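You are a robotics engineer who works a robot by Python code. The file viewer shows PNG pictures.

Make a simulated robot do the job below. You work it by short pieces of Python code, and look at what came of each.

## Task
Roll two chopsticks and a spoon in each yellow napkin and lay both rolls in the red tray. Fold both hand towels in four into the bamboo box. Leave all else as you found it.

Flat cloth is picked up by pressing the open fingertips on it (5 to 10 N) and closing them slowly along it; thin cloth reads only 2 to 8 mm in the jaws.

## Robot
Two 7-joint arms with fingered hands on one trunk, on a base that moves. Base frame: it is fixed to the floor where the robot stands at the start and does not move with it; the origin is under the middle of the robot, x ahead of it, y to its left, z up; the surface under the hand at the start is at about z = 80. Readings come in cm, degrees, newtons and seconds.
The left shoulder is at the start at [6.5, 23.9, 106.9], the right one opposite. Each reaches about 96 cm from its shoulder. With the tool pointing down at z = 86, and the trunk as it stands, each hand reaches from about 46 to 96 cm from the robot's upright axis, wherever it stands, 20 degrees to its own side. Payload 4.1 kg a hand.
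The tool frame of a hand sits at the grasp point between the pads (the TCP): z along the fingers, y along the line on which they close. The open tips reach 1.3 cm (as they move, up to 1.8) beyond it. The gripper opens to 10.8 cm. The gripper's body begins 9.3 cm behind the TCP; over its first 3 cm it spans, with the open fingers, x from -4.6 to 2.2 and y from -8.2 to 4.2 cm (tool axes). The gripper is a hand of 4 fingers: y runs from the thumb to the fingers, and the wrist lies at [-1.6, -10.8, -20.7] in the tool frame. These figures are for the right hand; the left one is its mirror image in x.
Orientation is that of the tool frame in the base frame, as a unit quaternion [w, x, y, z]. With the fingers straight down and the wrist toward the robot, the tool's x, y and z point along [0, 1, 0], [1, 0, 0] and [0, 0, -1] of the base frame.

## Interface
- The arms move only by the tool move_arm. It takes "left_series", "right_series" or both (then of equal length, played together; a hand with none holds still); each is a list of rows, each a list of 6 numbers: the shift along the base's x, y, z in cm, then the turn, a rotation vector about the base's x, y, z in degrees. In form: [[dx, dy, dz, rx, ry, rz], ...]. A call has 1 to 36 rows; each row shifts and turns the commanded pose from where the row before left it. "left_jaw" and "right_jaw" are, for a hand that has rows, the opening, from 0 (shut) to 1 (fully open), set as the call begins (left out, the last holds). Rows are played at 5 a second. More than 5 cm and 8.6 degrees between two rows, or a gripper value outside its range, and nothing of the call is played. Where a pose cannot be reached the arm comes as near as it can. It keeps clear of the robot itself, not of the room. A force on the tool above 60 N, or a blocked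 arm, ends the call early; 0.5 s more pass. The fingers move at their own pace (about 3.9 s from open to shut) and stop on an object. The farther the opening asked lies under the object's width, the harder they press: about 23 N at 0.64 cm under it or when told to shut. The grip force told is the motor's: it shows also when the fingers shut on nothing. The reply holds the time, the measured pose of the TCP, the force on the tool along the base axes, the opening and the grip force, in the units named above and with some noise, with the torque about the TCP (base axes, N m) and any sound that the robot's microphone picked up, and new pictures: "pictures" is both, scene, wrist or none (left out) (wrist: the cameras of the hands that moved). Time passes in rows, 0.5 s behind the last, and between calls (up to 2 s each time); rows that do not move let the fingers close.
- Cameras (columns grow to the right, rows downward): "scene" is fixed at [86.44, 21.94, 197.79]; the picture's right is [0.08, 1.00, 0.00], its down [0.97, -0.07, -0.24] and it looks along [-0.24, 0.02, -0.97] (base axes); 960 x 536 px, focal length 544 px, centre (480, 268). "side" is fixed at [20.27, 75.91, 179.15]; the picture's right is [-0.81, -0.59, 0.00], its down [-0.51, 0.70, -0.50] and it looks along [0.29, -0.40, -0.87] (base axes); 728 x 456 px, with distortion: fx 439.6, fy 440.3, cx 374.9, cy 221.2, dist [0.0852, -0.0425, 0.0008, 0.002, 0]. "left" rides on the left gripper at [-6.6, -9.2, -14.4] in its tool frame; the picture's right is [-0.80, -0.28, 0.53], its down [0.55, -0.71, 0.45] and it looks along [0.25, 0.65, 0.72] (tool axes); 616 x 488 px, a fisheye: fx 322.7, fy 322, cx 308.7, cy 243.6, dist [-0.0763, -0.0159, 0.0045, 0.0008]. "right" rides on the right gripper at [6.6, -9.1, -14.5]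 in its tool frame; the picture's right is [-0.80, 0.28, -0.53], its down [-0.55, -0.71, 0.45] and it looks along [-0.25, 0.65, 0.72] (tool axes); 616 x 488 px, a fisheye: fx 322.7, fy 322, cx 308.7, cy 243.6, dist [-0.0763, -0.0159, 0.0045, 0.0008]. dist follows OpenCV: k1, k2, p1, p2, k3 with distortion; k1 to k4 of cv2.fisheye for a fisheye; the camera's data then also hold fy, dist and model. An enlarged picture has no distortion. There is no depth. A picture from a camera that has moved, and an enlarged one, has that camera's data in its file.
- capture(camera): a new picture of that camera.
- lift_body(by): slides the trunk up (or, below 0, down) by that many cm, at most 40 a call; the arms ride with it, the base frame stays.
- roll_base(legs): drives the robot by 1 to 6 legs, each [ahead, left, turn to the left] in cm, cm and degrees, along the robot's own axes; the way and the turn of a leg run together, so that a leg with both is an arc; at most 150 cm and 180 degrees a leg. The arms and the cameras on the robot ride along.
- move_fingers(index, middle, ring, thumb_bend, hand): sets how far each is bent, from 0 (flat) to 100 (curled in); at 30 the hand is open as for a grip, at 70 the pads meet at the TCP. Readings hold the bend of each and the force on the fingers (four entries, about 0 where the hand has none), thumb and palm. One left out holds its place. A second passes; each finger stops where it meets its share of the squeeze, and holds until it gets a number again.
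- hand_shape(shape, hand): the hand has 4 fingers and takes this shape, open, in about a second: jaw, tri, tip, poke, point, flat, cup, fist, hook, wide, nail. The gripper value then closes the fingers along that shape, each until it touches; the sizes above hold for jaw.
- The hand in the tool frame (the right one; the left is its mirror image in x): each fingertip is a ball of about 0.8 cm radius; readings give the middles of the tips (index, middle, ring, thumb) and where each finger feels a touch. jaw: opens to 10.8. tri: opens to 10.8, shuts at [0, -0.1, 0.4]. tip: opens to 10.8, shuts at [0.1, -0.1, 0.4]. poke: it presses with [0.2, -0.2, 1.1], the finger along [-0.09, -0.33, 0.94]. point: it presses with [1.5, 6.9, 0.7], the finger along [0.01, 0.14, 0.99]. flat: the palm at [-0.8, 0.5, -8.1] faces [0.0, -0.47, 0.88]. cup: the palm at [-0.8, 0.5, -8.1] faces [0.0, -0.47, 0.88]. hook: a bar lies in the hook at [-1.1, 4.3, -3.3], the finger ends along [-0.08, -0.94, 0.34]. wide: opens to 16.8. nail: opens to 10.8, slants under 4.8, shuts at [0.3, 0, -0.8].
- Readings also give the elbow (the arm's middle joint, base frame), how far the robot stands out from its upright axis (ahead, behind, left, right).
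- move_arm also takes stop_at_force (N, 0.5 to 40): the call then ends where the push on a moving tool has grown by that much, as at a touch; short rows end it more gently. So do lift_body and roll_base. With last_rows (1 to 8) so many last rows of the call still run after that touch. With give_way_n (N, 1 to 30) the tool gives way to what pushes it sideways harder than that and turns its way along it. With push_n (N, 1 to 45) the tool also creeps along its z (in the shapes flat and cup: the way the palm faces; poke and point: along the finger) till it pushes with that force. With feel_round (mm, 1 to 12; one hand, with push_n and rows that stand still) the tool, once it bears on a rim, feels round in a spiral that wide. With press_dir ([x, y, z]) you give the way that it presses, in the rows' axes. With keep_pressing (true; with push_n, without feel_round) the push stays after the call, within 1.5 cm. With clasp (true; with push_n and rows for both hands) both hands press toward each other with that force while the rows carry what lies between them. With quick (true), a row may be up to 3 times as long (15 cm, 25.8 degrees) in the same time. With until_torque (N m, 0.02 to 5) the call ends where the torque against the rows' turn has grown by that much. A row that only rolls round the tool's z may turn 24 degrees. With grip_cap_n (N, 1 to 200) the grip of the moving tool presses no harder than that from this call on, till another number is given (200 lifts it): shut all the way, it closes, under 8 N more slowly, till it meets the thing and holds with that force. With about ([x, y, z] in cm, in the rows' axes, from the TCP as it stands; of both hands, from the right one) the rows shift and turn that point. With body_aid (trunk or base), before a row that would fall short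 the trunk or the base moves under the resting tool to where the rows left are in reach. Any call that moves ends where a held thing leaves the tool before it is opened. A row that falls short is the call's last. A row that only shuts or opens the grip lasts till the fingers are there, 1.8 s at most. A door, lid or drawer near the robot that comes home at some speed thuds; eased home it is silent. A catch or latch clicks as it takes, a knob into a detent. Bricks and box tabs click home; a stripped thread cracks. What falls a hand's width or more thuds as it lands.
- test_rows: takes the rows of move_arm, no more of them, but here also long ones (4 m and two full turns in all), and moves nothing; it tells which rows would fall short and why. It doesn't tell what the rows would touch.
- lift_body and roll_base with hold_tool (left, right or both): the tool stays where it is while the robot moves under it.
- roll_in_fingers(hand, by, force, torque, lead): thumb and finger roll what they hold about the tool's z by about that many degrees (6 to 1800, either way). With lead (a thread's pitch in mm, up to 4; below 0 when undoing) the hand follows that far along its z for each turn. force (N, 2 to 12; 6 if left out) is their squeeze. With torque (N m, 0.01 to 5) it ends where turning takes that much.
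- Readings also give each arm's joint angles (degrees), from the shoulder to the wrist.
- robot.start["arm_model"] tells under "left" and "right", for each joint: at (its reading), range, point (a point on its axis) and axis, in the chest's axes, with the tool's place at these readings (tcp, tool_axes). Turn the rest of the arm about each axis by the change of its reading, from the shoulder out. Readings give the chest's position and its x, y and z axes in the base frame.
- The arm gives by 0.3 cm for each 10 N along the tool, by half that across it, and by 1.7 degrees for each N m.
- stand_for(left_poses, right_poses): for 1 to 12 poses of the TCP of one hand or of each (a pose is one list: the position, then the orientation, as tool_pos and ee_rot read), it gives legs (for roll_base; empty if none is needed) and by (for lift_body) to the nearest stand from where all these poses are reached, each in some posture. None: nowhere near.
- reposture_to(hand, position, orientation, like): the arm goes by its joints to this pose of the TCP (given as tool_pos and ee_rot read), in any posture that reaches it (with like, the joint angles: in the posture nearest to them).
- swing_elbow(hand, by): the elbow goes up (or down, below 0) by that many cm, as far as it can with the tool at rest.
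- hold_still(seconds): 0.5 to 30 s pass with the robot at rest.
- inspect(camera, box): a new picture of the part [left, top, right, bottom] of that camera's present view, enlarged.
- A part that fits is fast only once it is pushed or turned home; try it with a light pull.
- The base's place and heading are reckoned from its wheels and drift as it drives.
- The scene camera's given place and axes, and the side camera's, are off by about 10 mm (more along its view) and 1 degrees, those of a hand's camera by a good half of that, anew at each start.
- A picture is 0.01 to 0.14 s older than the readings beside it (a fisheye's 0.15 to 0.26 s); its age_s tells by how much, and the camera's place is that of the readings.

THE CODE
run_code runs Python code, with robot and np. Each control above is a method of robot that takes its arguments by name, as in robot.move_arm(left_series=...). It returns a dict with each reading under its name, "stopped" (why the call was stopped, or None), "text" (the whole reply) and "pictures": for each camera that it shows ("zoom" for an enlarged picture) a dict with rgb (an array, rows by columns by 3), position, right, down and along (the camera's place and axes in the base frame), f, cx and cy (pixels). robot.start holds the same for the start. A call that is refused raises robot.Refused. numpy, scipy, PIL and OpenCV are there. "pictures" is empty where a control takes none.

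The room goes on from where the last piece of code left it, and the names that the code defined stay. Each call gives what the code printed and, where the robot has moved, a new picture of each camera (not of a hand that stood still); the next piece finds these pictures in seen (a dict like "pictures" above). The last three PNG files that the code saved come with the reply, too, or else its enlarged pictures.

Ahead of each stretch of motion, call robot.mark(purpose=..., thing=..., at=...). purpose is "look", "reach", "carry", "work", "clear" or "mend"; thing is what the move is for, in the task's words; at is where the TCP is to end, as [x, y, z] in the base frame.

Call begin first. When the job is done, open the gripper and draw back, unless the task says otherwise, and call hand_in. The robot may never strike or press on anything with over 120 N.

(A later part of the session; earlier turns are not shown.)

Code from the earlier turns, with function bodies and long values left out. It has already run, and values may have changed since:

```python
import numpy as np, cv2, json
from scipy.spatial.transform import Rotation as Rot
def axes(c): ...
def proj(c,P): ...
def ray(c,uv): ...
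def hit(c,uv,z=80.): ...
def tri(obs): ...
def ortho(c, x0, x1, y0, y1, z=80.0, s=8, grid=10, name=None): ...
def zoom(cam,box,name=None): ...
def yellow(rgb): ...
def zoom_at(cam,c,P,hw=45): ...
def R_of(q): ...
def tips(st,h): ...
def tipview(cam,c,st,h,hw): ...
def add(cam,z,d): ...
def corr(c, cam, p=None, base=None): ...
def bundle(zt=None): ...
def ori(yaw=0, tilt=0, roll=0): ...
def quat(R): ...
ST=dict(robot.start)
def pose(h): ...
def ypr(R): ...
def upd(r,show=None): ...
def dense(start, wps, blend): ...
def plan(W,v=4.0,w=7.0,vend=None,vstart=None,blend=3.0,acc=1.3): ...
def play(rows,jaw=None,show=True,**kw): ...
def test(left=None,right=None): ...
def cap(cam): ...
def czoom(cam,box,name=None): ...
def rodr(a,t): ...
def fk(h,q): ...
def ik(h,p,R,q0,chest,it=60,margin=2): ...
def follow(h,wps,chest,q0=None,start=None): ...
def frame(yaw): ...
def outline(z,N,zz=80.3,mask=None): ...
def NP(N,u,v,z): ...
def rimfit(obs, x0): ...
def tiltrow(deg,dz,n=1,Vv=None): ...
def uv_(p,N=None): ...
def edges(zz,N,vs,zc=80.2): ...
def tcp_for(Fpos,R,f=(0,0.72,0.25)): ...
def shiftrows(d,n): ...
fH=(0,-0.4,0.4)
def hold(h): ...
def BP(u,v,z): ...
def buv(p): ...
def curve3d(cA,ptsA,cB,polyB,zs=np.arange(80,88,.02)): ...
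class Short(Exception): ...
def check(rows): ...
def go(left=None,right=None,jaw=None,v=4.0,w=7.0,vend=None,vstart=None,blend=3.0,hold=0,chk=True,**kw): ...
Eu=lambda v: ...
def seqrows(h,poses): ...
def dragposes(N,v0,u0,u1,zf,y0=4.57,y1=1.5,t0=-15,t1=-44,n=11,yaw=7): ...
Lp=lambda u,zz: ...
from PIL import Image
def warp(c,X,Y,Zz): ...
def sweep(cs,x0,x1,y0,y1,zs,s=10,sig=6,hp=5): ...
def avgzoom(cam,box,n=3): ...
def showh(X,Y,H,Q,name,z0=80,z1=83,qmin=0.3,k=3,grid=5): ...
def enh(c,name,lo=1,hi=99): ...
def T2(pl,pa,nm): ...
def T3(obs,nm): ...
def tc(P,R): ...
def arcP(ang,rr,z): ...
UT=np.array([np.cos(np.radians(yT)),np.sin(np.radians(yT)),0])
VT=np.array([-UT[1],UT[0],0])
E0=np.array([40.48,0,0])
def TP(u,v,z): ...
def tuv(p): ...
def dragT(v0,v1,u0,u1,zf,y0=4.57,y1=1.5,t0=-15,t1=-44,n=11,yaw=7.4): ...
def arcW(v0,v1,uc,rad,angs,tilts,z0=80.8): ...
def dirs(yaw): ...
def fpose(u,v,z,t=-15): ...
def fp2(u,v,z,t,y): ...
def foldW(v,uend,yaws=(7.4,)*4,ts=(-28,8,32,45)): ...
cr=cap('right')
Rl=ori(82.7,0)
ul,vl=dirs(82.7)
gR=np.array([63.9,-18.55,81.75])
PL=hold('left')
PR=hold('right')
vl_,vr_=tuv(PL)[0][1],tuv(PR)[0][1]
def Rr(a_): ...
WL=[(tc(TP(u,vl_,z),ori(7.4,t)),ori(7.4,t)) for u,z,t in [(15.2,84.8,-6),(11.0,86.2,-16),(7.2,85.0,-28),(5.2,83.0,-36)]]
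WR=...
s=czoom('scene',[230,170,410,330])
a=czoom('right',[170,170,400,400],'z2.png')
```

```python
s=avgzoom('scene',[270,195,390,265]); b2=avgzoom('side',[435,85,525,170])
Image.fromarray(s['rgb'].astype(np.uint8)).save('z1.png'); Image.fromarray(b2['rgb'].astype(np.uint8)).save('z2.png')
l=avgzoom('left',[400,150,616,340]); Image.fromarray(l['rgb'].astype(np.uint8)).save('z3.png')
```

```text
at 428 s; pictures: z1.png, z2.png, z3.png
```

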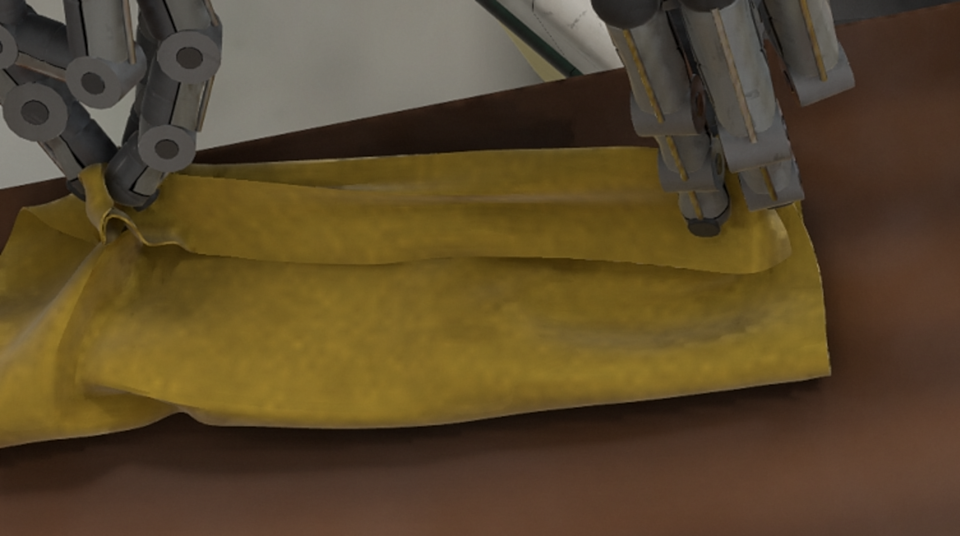

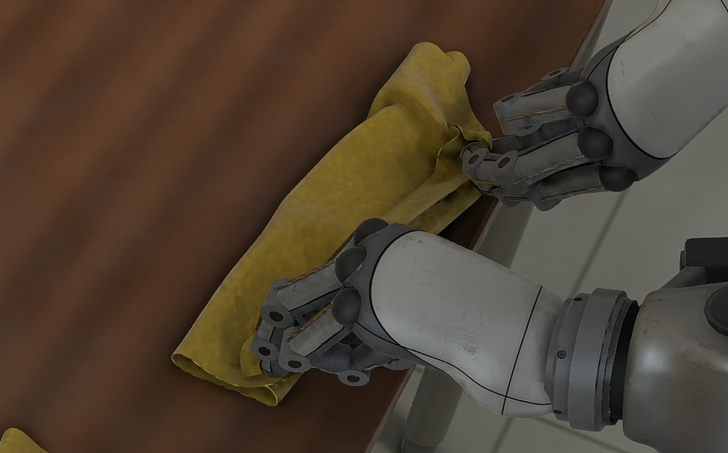

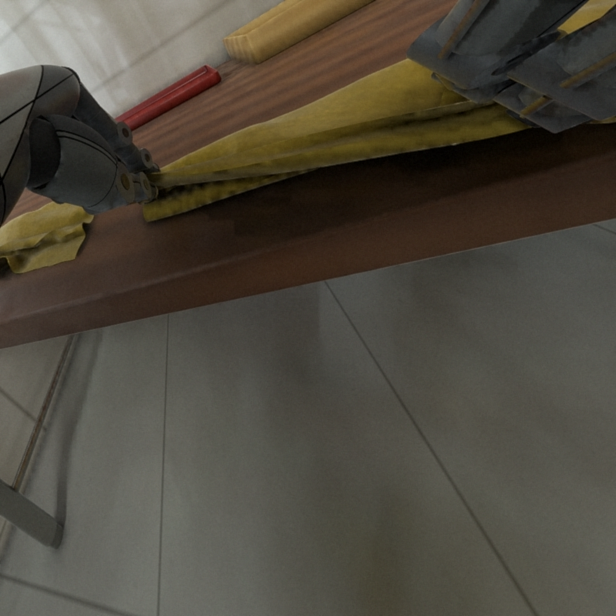

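```python
pL,RL=pose('left'); th=tips(ST,'left')[3]; print(tuv(th),th[2],ST['left_fingertips'])
y0=ST['left_fingertips'][3][1]
robot.mark(purpose='work',thing='napkin 2: open the hem of the outer flap',at=[float(x) for x in pL+[1,0,1]])
poses=[]
for a_ in np.linspace(0,1,8)[1:]:
    R=ori(7.4,-36+a_*12); poses.append((tcp_for(th,R,(ST['left_fingertips'][3][0],y0+a_*(-2.65-y0),0.3)),R))
r=play({'left':seqrows('left',poses)},jaw=0.35)
print(tuv(tips(ST,'left')),tips(ST,'left')[:,2])
s=czoom('scene',[270,195,390,265],'z1.png'); b2=czoom('side',[435,105,505,170],'z2.png'); l=czoom('left',[260,220,440,400],'z3.png')
```

```text
[[ 4.93 -1.78]] 82.75972734752966 [[-1.02, 0.23, 0.5], [1.0, 0.01, 0.44], [2.72, -0.43, -7.1], [-0.19, -0.8, 0.44]]
t 429.8 left [47.73, -0.32, 84.14] ypr [  7.5 -24.1  -0.1] F [0.1, -2.4, 1.3] w 3.65 g 0.0 ff [0.0, 0.0, 0.1, 0.1, 0.1, 0.1]
[[ 9.85 -1.82]
 [ 9.62 -0.04]
 [ 3.66  1.41]
 [ 4.74 -1.41]] [84.84597466 84.81688645 89.1603977  82.72561261]
at 430 s; pictures: scene, left, side, z1.png, z2.png, z3.png
```

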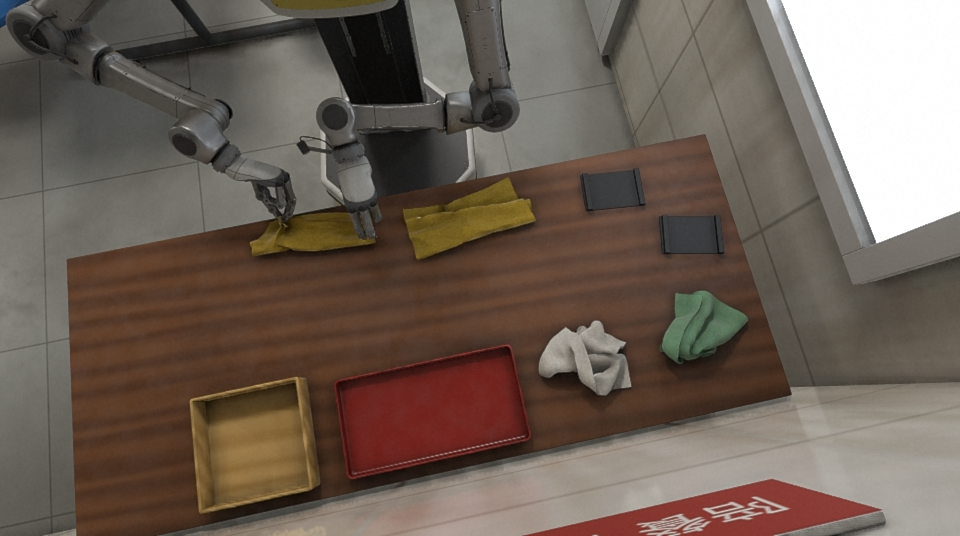

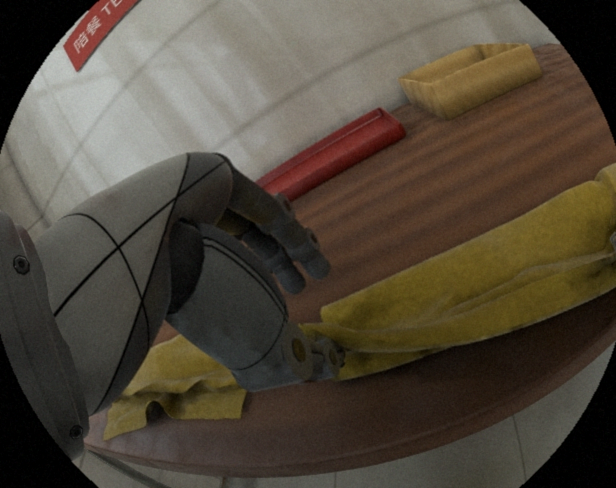

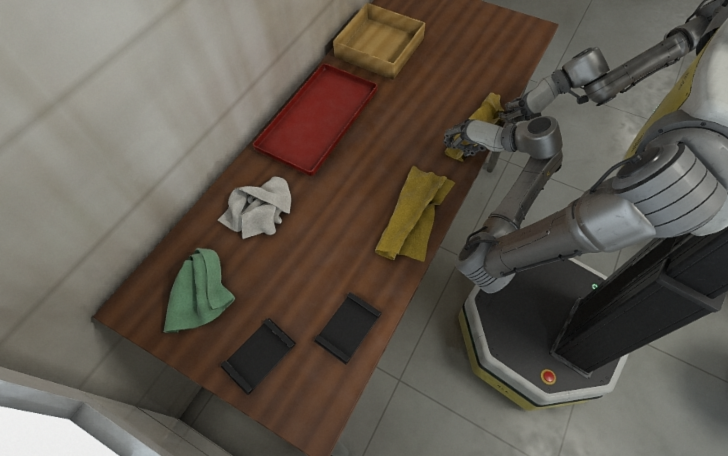

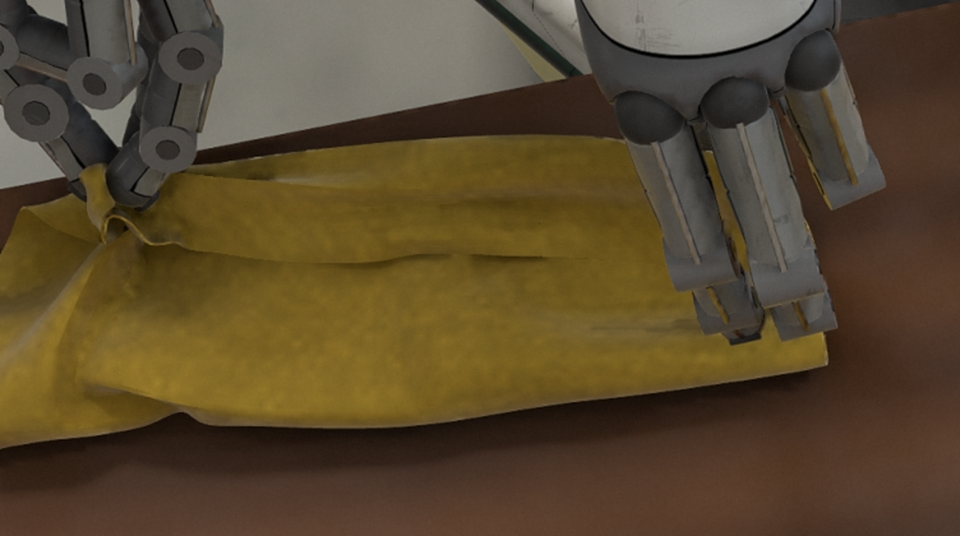

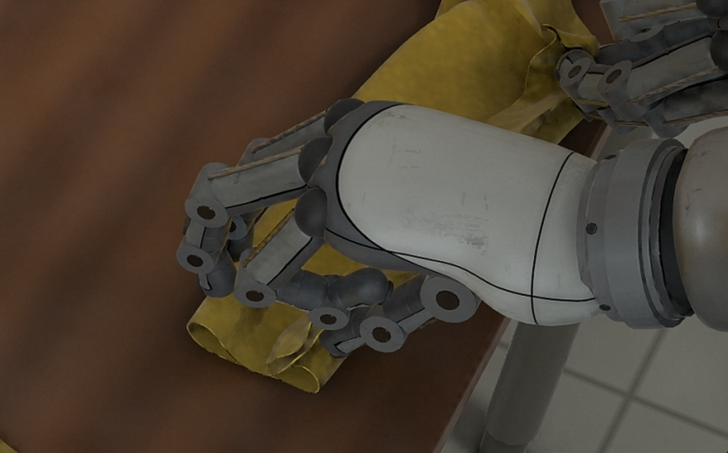

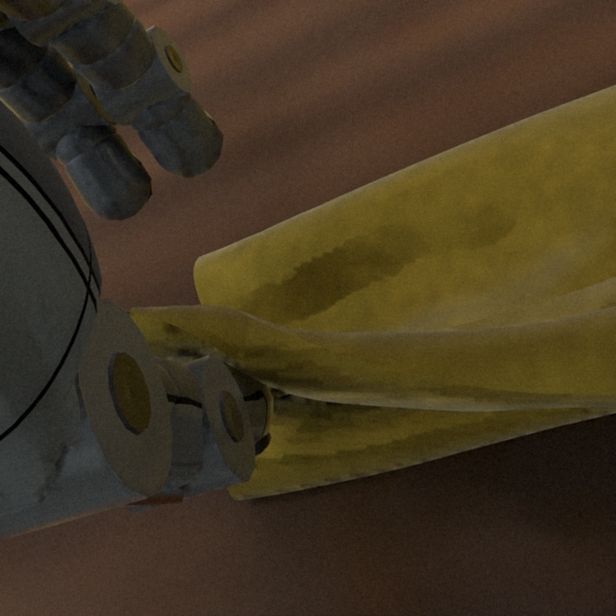

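```python
b2=avgzoom('side',[447,140,477,165],4); Image.fromarray(np.clip(b2['rgb']*1.5,0,255).astype(np.uint8)).save('z2.png')
s=avgzoom('scene',[320,205,385,255],4); Image.fromarray(np.clip(s['rgb']*1.3,0,255).astype(np.uint8)).save('z1.png')
l=avgzoom('left',[290,270,400,380],4); Image.fromarray(np.clip(l['rgb']*1.6,0,255).astype(np.uint8)).save('z3.png')
for u in (5,6,7,8): print(u,[np.round(proj(b2,np.array([TP(u,0.3,z)]))[0]).tolist() for z in (81,82,83)])
```

```text
5 [[361.0, 361.0], [371.0, 326.0], [380.0, 291.0]]
6 [[309.0, 339.0], [318.0, 304.0], [327.0, 269.0]]
7 [[258.0, 318.0], [266.0, 283.0], [275.0, 248.0]]
8 [[206.0, 297.0], [214.0, 262.0], [223.0, 226.0]]
at 430 s; pictures: z2.png, z1.png, z3.png
```

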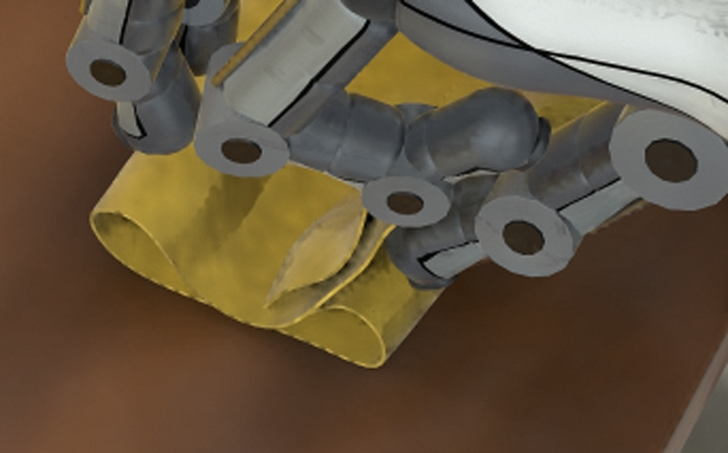

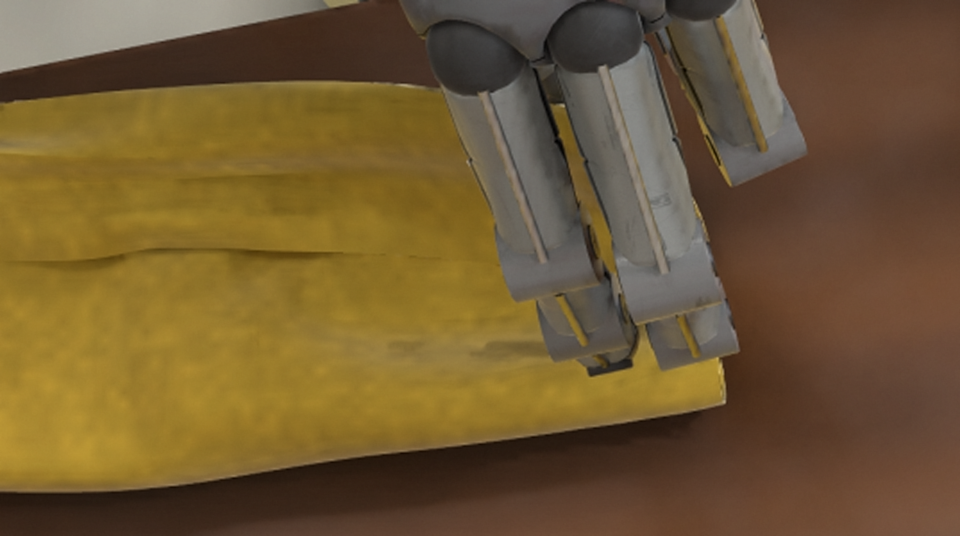

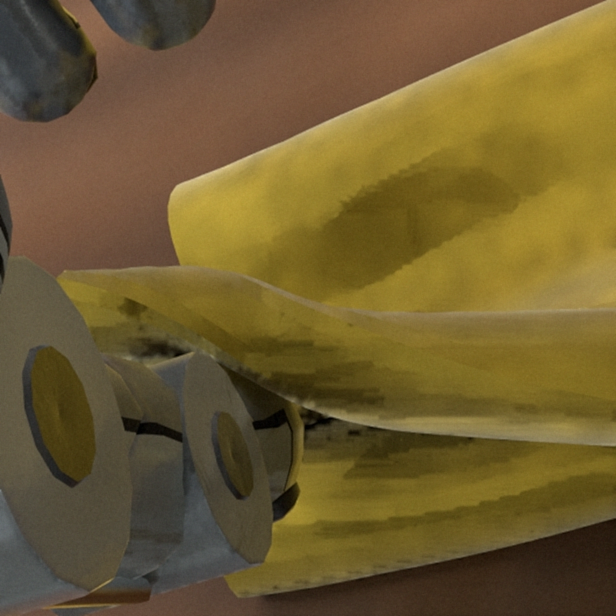

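```python
pL,RL=pose('left')
r=go(left=[(pL-2.5*UT+[0,0,-0.5],RL),(pL-5.6*UT+[0,0,-0.9],RL)],v=1.3,hold=1)
print(tuv(tips(ST,'left')),tips(ST,'left')[:,2])
s=czoom('scene',[270,195,390,265],'z1.png'); b2=avgzoom('side',[440,130,490,172],3); Image.fromarray(np.clip(b2['rgb']*1.5,0,255).astype(np.uint8)).save('z2.png'); l=czoom('left',[260,190,440,370],'z3.png')
```

```text
t 431.4 left [42.25, -1.02, 83.25] ypr [  7.5 -24.1  -0.1] F [0.4, 1.3, 0.7] w 3.65 g 0.2 ff [0.1, 0.1, 0.1, 0.1, 0.0, 0.0]
[[ 4.33 -1.8 ]
 [ 4.1  -0.03]
 [-1.86  1.42]
 [-0.78 -1.4 ]] [83.95597466 83.92688645 88.2703977  81.83561261]
at 431 s; pictures: scene, left, side, z1.png, z2.png, z3.png
```

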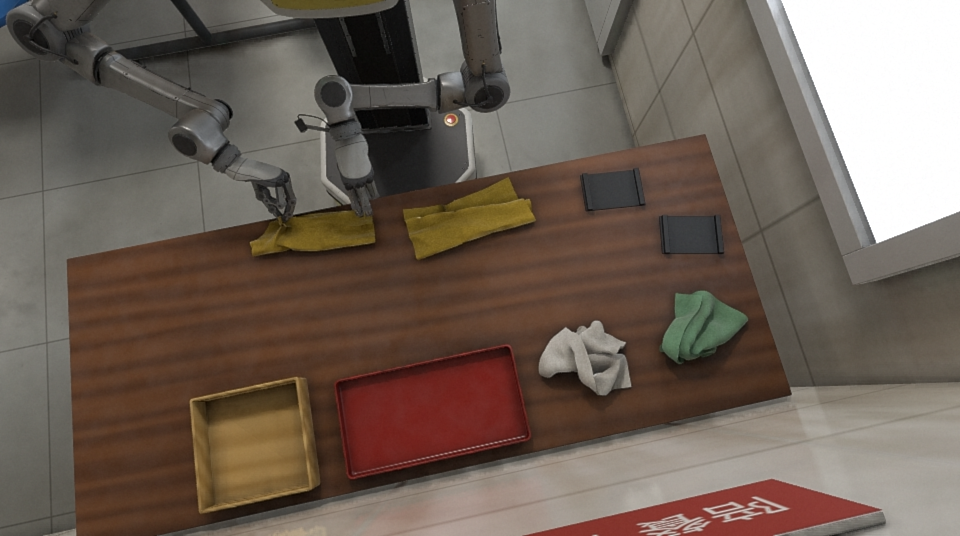

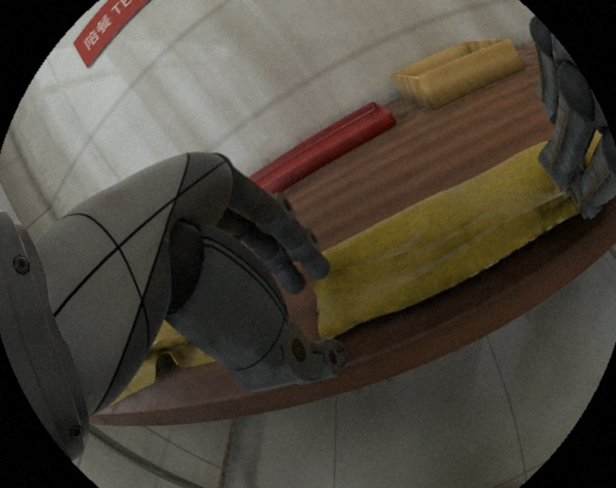

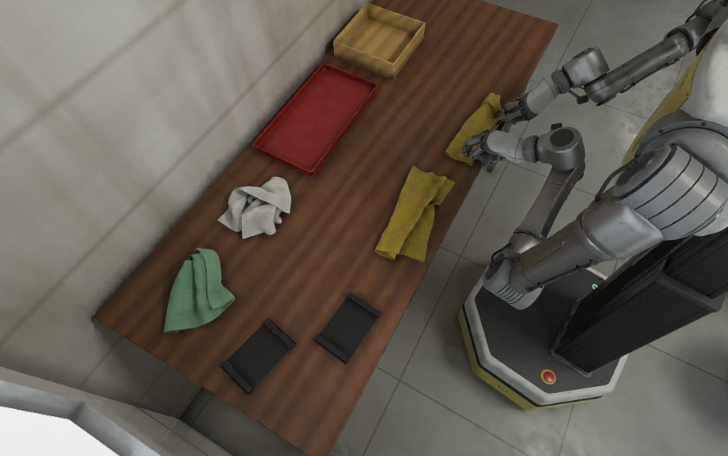

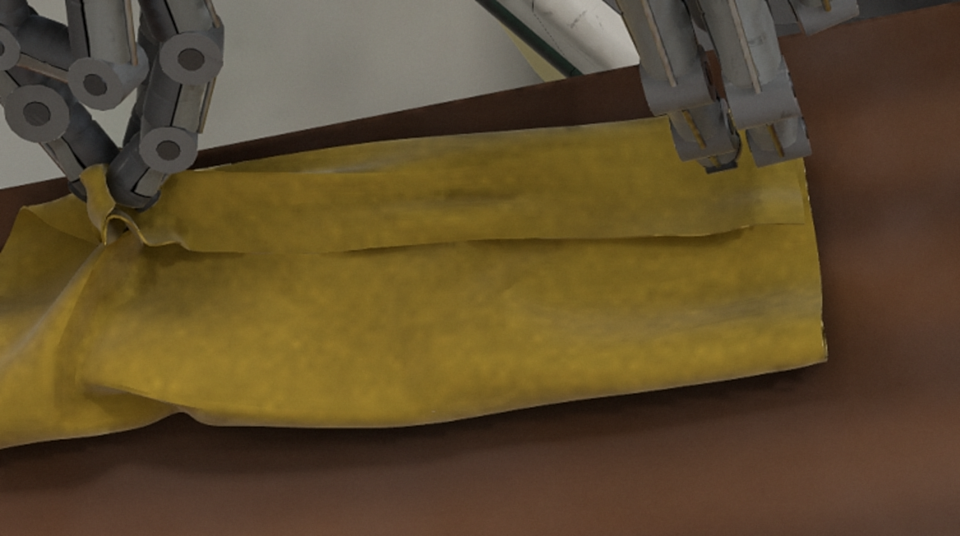

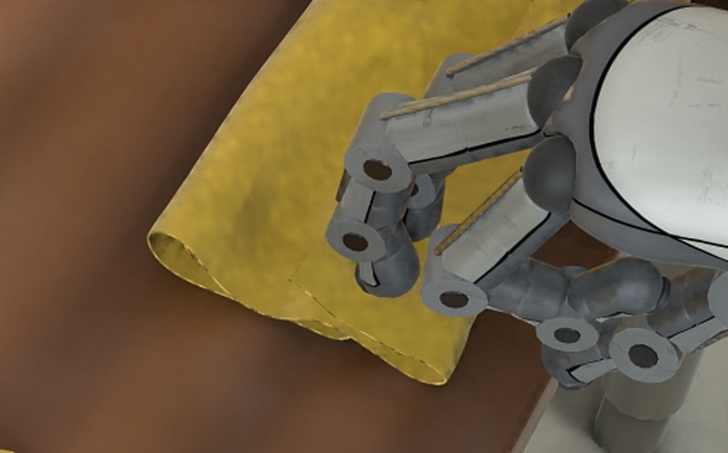

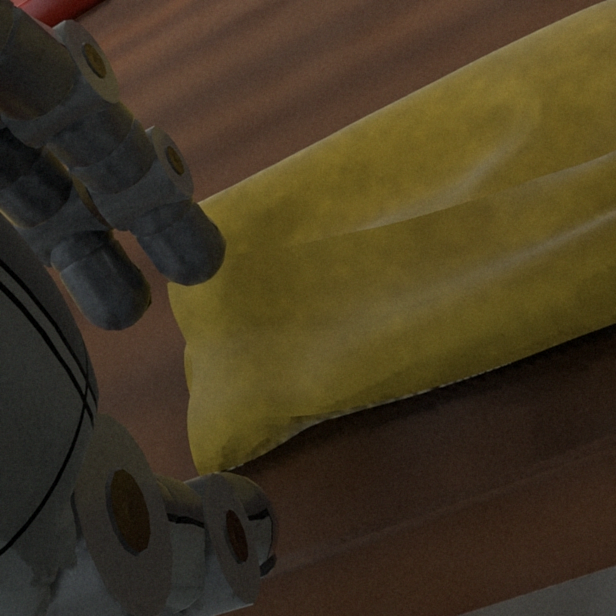

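```python
def T4(obs,nm):
    P,err=tri(obs); print(nm,'uv',tuv(P)[0],'z',round(P[2],2),err); return P
T4([(s,(803,223)),(b2,(290,278))],'tail corner')
T4([(s,(827,360)),(b2,(148,237))],'far fold')
T4([(b2,(445,383)),(l,(212,473))],'apex')
out=curve3d(l,[(290,246),(370,228),(470,202),(560,176),(610,157)],s,[(200,251),(330,253),(400,247),(480,240),(600,237),(700,234),(803,223)],zs=np.arange(80,85,0.02)); print(np.c_[tuv(out[:,:3]),out[:,2:]].round(2))
for uv in [(230,299),(275,318),(320,330),(350,339)]:
    o_,d_=ray(b2,uv) if isinstance(ray(b2,uv),tuple) else (b2['position'],ray(b2,uv))
    o_=np.array(o_).ravel(); d_=np.array(d_).ravel(); t_=(0.2-((o_-E0)@VT))/(d_@VT); P=o_+t_*d_; print(uv,tuv(P),round(P[2],2))
```

```text
tail corner uv [6.45 0.05] z 82.17 [0.02, 0.02]
far fold uv [10.4  -0.09] z 81.32 [0.06, 0.06]
apex uv [ 1.99 -0.31] z 80.31 [0.1, 0.1]
[[ 6.02 -3.26 81.84  0.96]
 [ 5.63 -5.05 81.62  0.9 ]
 [ 5.2  -7.13 81.44  1.22]
 [ 4.84 -8.86 81.36  1.2 ]
 [ 4.69 -9.79 81.38  0.51]]
(230, 299) [[7.79 0.2 ]] 80.68
(275, 318) [[6.53 0.2 ]] 80.66
(320, 330) [[5.31 0.2 ]] 80.91
(350, 339) [[4.5 0.2]] 81.03
at 431 s; pictures: none, as the robot has not moved
```

```python
def fL(u,v,z,t,y): R=ori(7.4,t); return (tcp_for(TP(u,v,z),R,(0.0,y,0.4)),R)
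vF=-0.35
r=go(left=[fL(6.5,vF,85.0,-6,2.65),fL(8.7,vF,83.6,8,2.65),fL(8.5,vF,81.75,10,2.65)],v=1.8,w=7,vend=0.6)
print(tuv(tips(ST,'left')),tips(ST,'left')[:,2])
b2=avgzoom('side',[432,125,482,167],2); Image.fromarray(np.clip(b2['rgb']*1.5,0,255).astype(np.uint8)).save('z2.png'); l=czoom('left',[250,220,410,380],'z3.png')
```

```text
t 433.4 left [46.43, 0.11, 82.56] ypr [ 7.3 10.2 -0. ] F [1.3, 0.4, 1.1] w 3.65 g 0.1 ff [0.0, 0.1, 0.0, 0.0, 0.0, 0.0]
[[ 8.54 -1.23]
 [ 8.34  0.55]
 [ 5.87  2.  ]
 [ 3.13 -0.81]] [81.61852885 81.72620277 88.67489053 82.74672191]
at 433 s; pictures: scene, left, side, z2.png, z3.png
```

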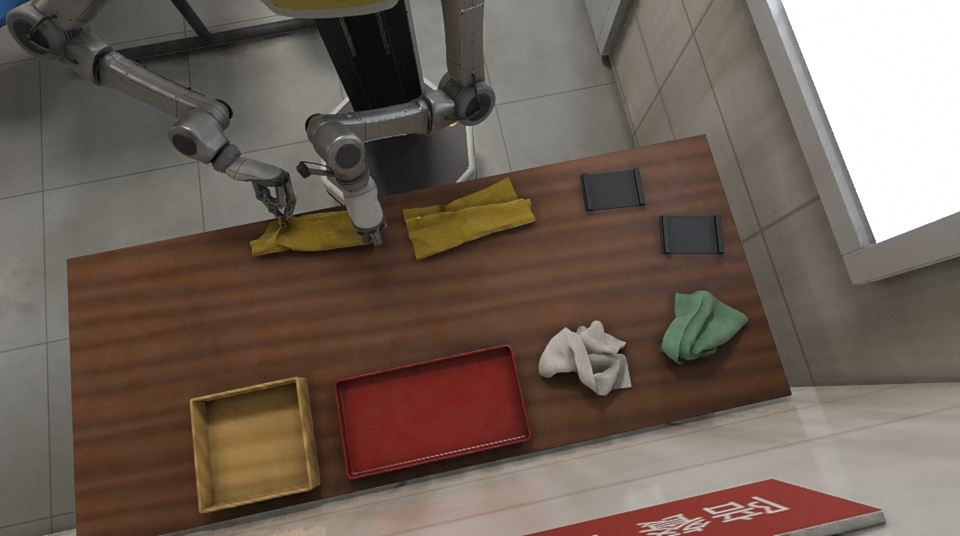

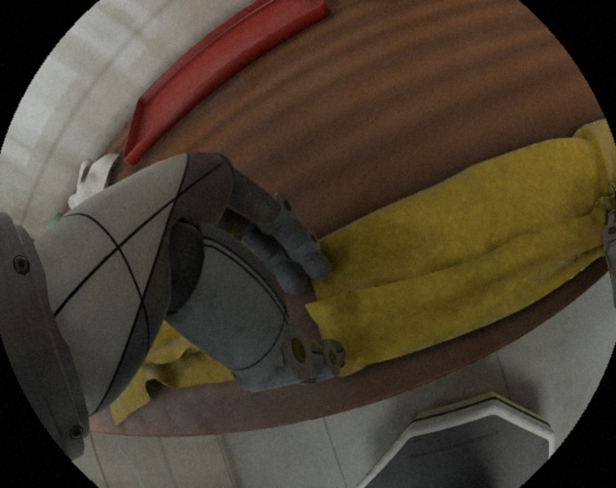

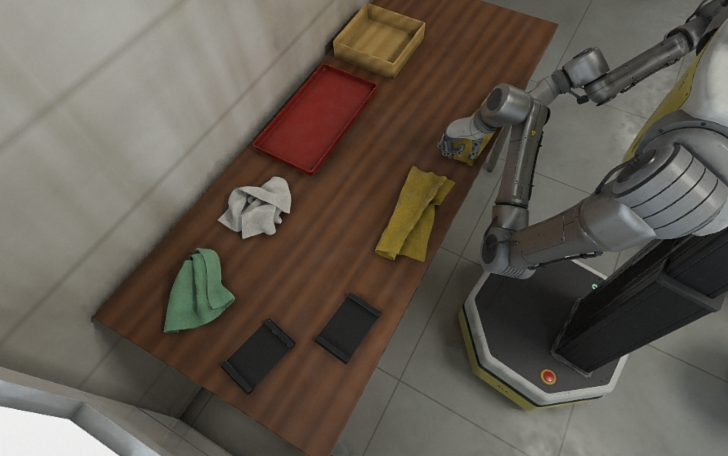

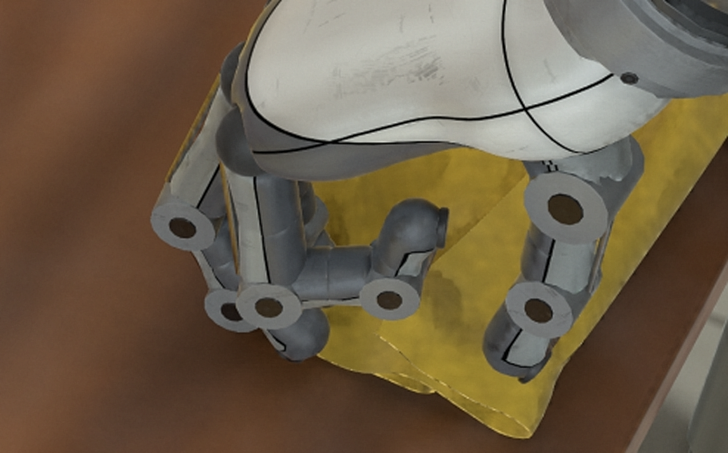

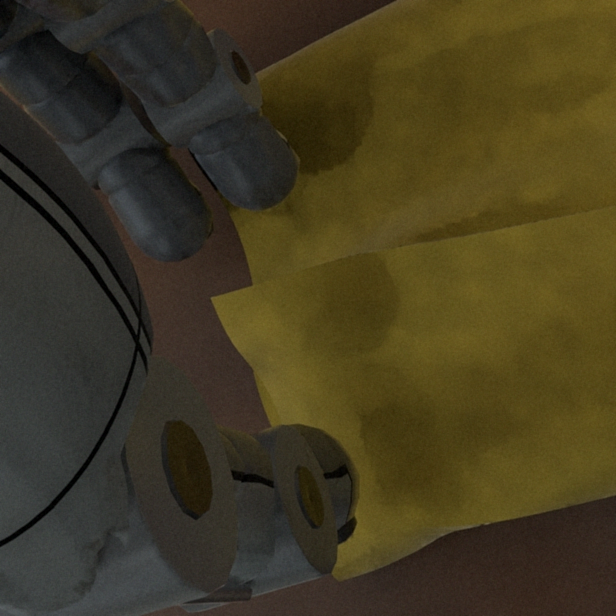

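```python
print(pose('left'),pose('right'))
```

```text
(array([46.43,  0.11, 82.56]), Rotation.from_matrix(array([[-0.25130325,  0.9517886 , -0.17591228],
                            [ 0.96764336,  0.25130325, -0.02264965],
                            [ 0.02264965, -0.17591228, -0.98414525]]))) (array([ 43.49, -18.7 ,  82.93]), Rotation.from_matrix(array([[-0.7139617 , -0.03522904,  0.69929794],
                            [ 0.03892851,  0.99519149,  0.08988031],
                            [-0.69910176,  0.09139373, -0.70915719]])))
at 433 s; pictures: none, as the robot has not moved
```

```python
cS=cap('scene'); cD=cap('side'); cL=cap('left'); cR=cap('right')
Image.fromarray(cS['rgb']).save('a_scene.png')
z1=czoom('side',[330,150,580,340],None)
print(proj(cD,np.array([[46,0,82],[46,-20,82]])))
Image.fromarray(np.hstack([cL['rgb'],cR['rgb']])).save('a_hands.png')
Image.fromarray(cD['rgb']).save('a_side.png')
```

```text
[[462.24793233 155.6659733 ]
 [497.63168494 111.25447162]]
at 433 s; pictures: a_scene.png, a_hands.png, a_side.png
```

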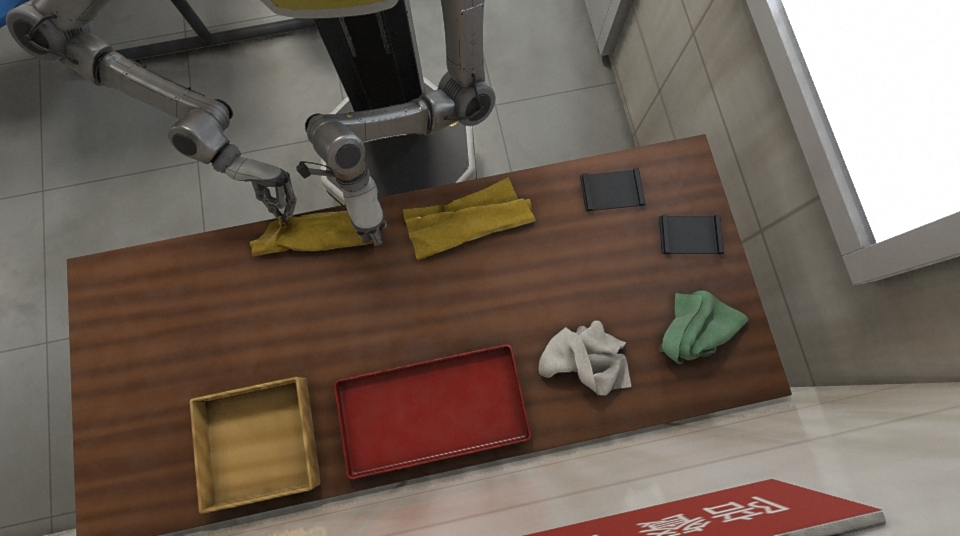

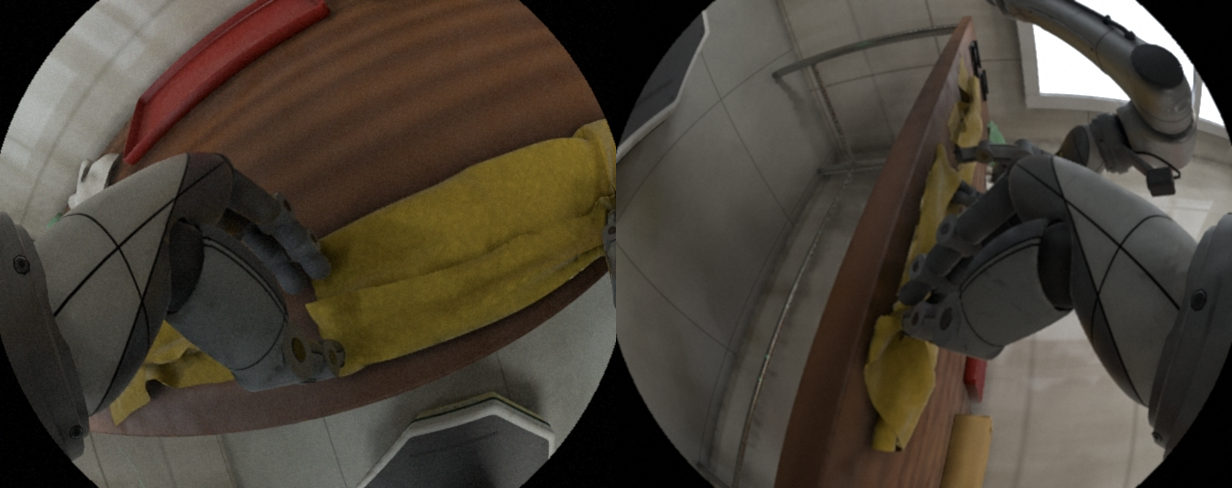

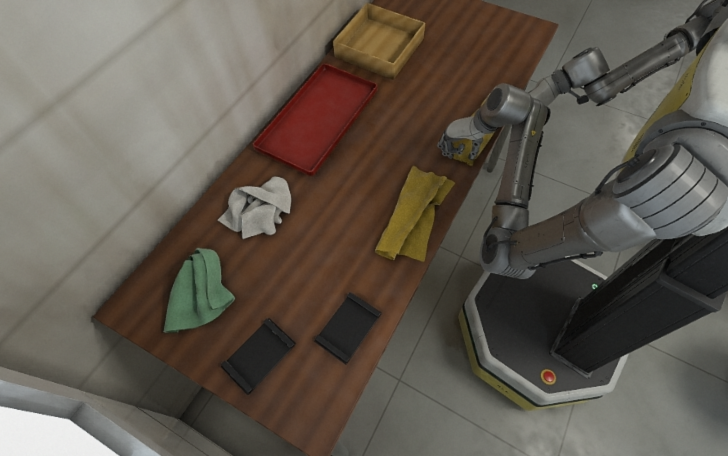

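```python
z=czoom('left',[240,210,400,390],'a_z.png')
z2=czoom('scene',[230,150,560,290],'a_z2.png')
for n,t in zip(['idx','mid','ring','thumb'],tips(ST,'left')): print(n,np.round(tuv(t),2))
print(ST['left_fingertips'],ST['left_gripper_width'])
print(fH)
```

```text
idx [[ 8.54 -1.23]]
mid [[8.34 0.55]]
ring [[5.87 2.  ]]
thumb [[ 3.13 -0.81]]
[[-0.92, 2.66, 0.46], [0.87, 2.67, 0.39], [2.78, -0.78, -6.01], [0.2, -2.77, 0.31]] 3.65
(0, -0.4, 0.4)
at 433 s; pictures: a_z.png, a_z2.png
```

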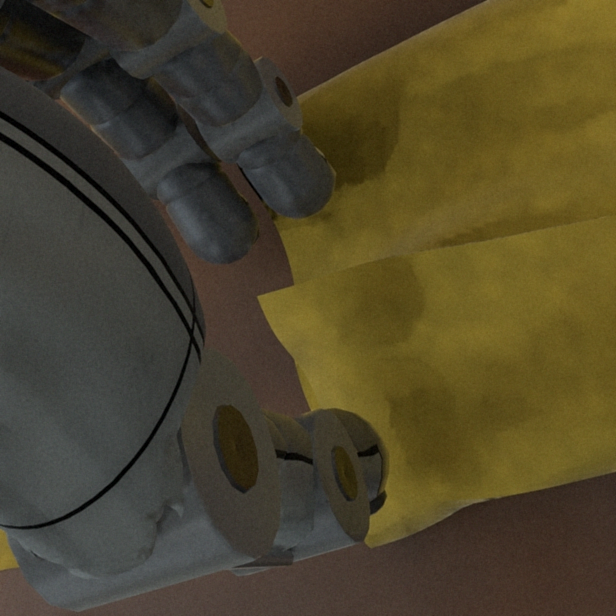

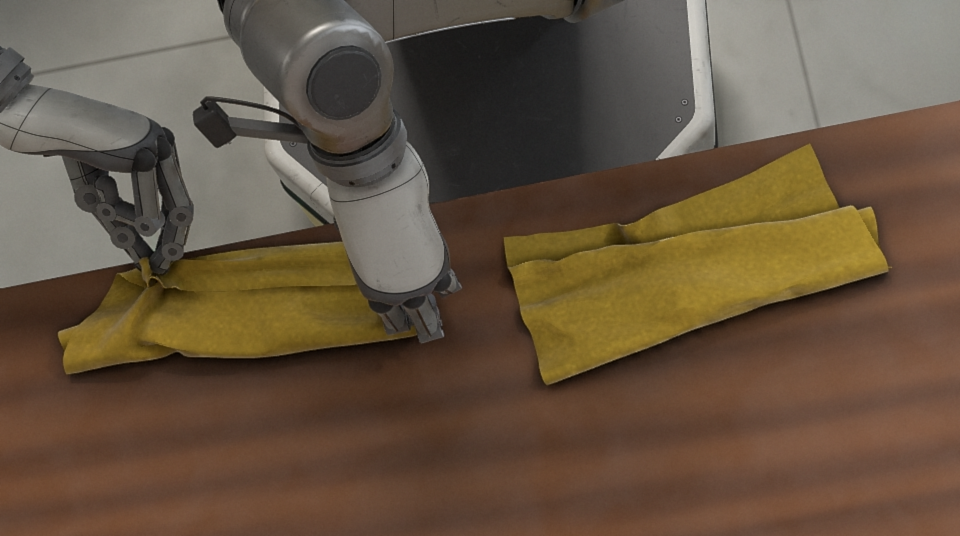

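```python
p,R=pose('left')
d=-UT*1.87-VT*0.4+np.array([0,0,0.15])
robot.mark(purpose='work',thing='yellow napkin (hem of the second roll)',at=[float(x) for x in p+d])
rows=[[float(x) for x in np.r_[d/7,0,0,0]] for i in range(7)]+[[0.]*6]*3
r=play({'left':rows},jaw=0.0,grip_cap_n=12)
for n,t in zip(['idx','mid','ring','thumb'],tips(ST,'left')): print(n,np.round(tuv(t),2),t[2].round(2))
z=czoom('left',[240,210,400,390],'a_z.png')
```

```text
t 435.9 left [44.65, -0.54, 82.67] ypr [ 7.3 10.1 -0. ] F [1.4, 1.1, 0.5] w 0.0 g 11.8 ff [0.0, 0.0, 0.0, 0.1, 0.1, 0.0]
idx [[ 4.41 -2.03]] 82.1
mid [[3.79 0.12]] 82.34
ring [[4.12 1.52]] 89.02
thumb [[ 3.27 -1.3 ]] 82.39
at 437 s; pictures: scene, left, side, a_z.png
```

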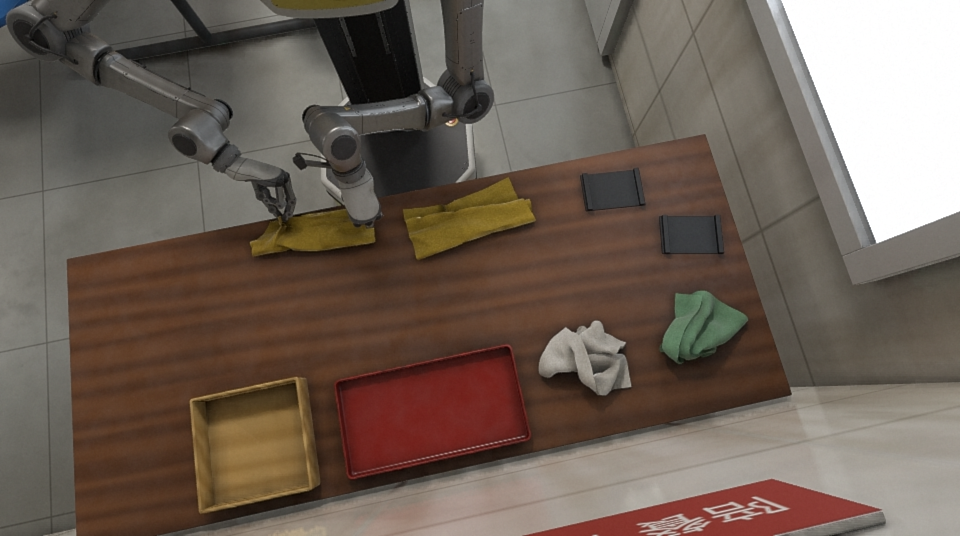

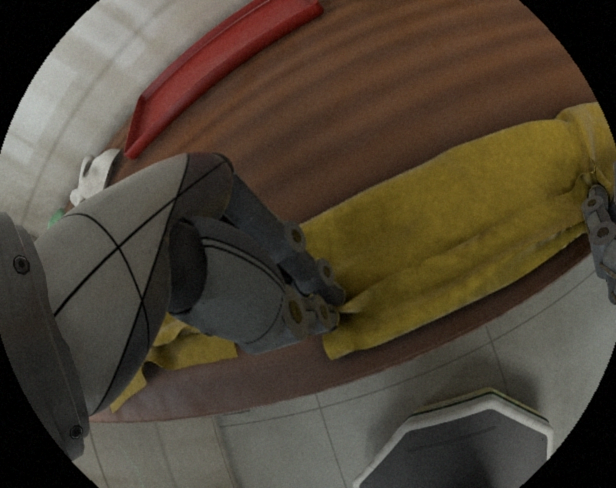

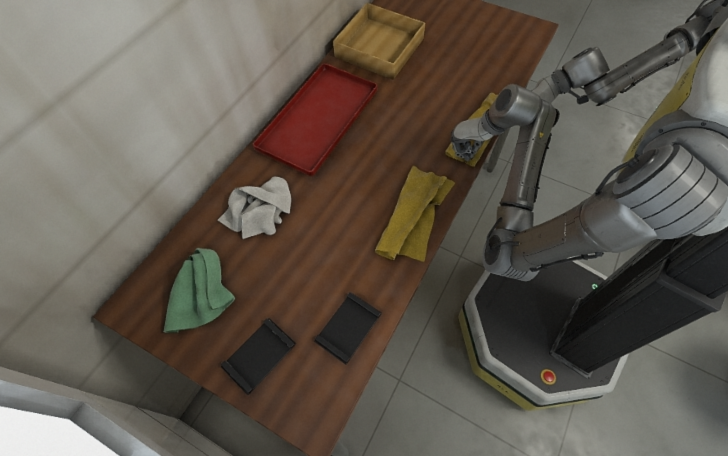

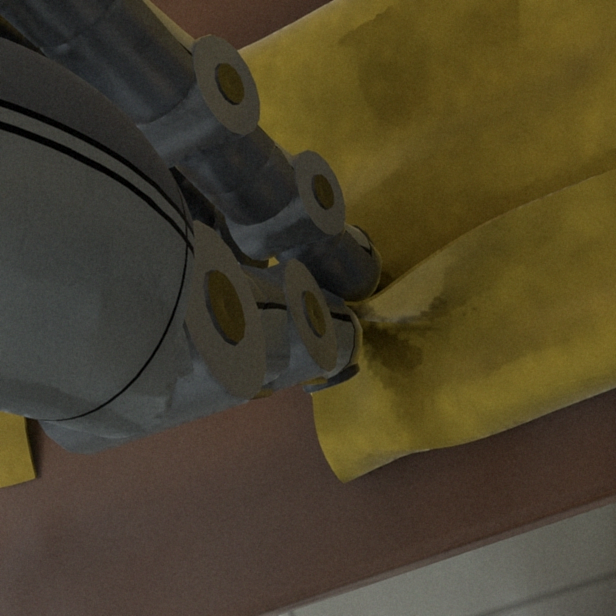

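```python
R=ori(7.4,5); R2=ori(7.4,-5)
wl=[(tc(TP(2.2,-1.3,84.0),R),R),(tc(TP(-1.3,-1.3,82.6),R2),R2)]
robot.mark(purpose='work',thing='yellow napkin (open the hem of the second roll)',at=[float(x) for x in wl[-1][0]])
r=go(left=wl,v=1.2,w=4,blend=1.5)
z2=czoom('scene',[230,150,560,290],'a_z2.png')
```

```text
t 439.8 left [39.68, -1.37, 83.08] ypr [ 7.3 -5.  -0.2] F [0.7, 0.4, 1.6] w 0.0 g 11.6 ff [0.0, 0.0, 0.0, 0.0, 0.0, 0.0]
at 441 s; pictures: scene, left, side, a_z2.png
```

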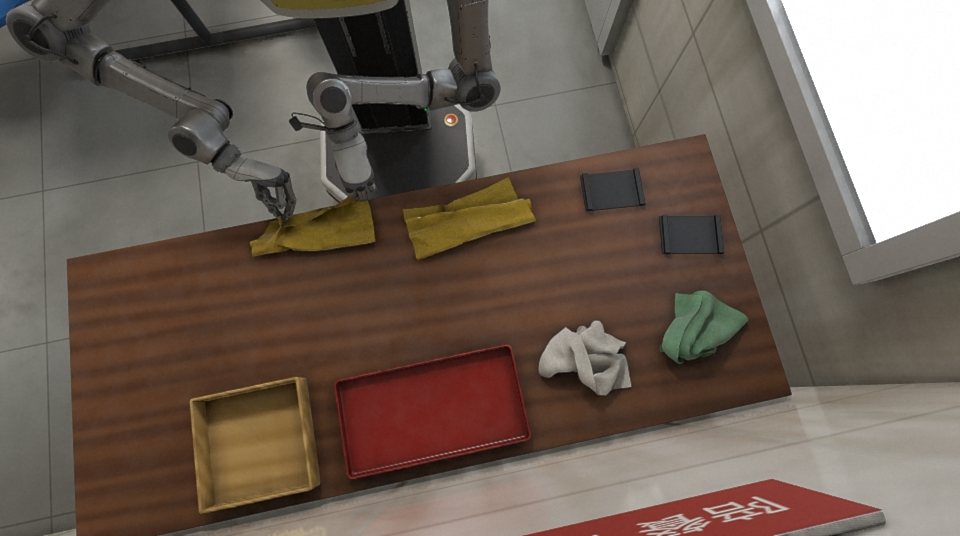

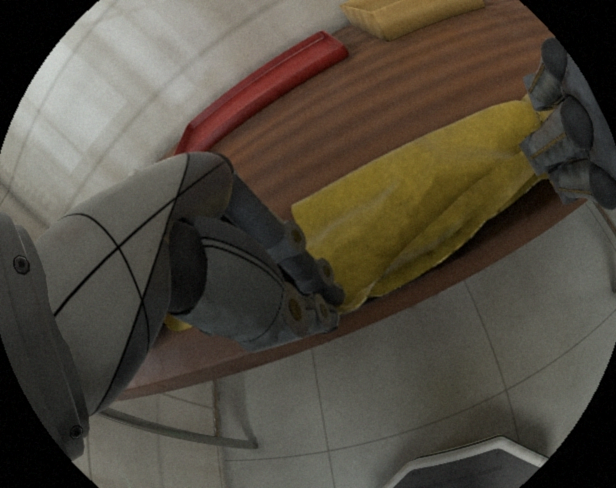

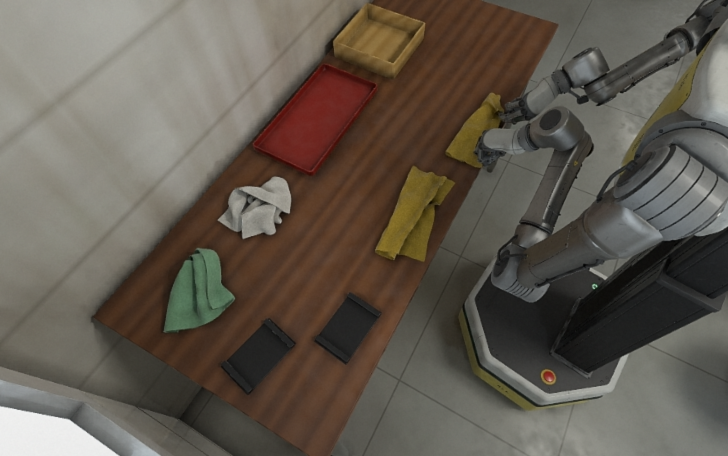

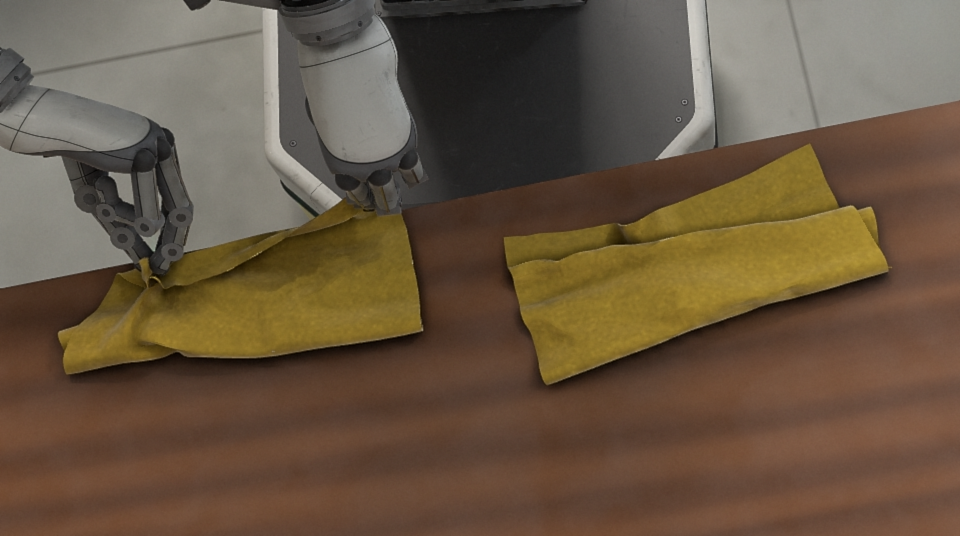

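```python
z1=czoom('scene',[240,190,340,270],'a_z1.png')
z2=czoom('left',[400,60,616,300],'a_z2.png')
z3=czoom('side',[435,80,535,180],'a_z3.png')
for n,t in zip(['idx','mid','ring','thumb'],tips(ST,'right')): print(n,np.round(tuv(t),2),t[2].round(2))
```

```text
idx [[  0.24 -18.43]] 82.02
mid [[  1.56 -18.67]] 82.99
ring [[ -2.56 -19.7 ]] 89.85
thumb [[  0.63 -19.97]] 82.64
at 441 s; pictures: a_z1.png, a_z2.png, a_z3.png
```

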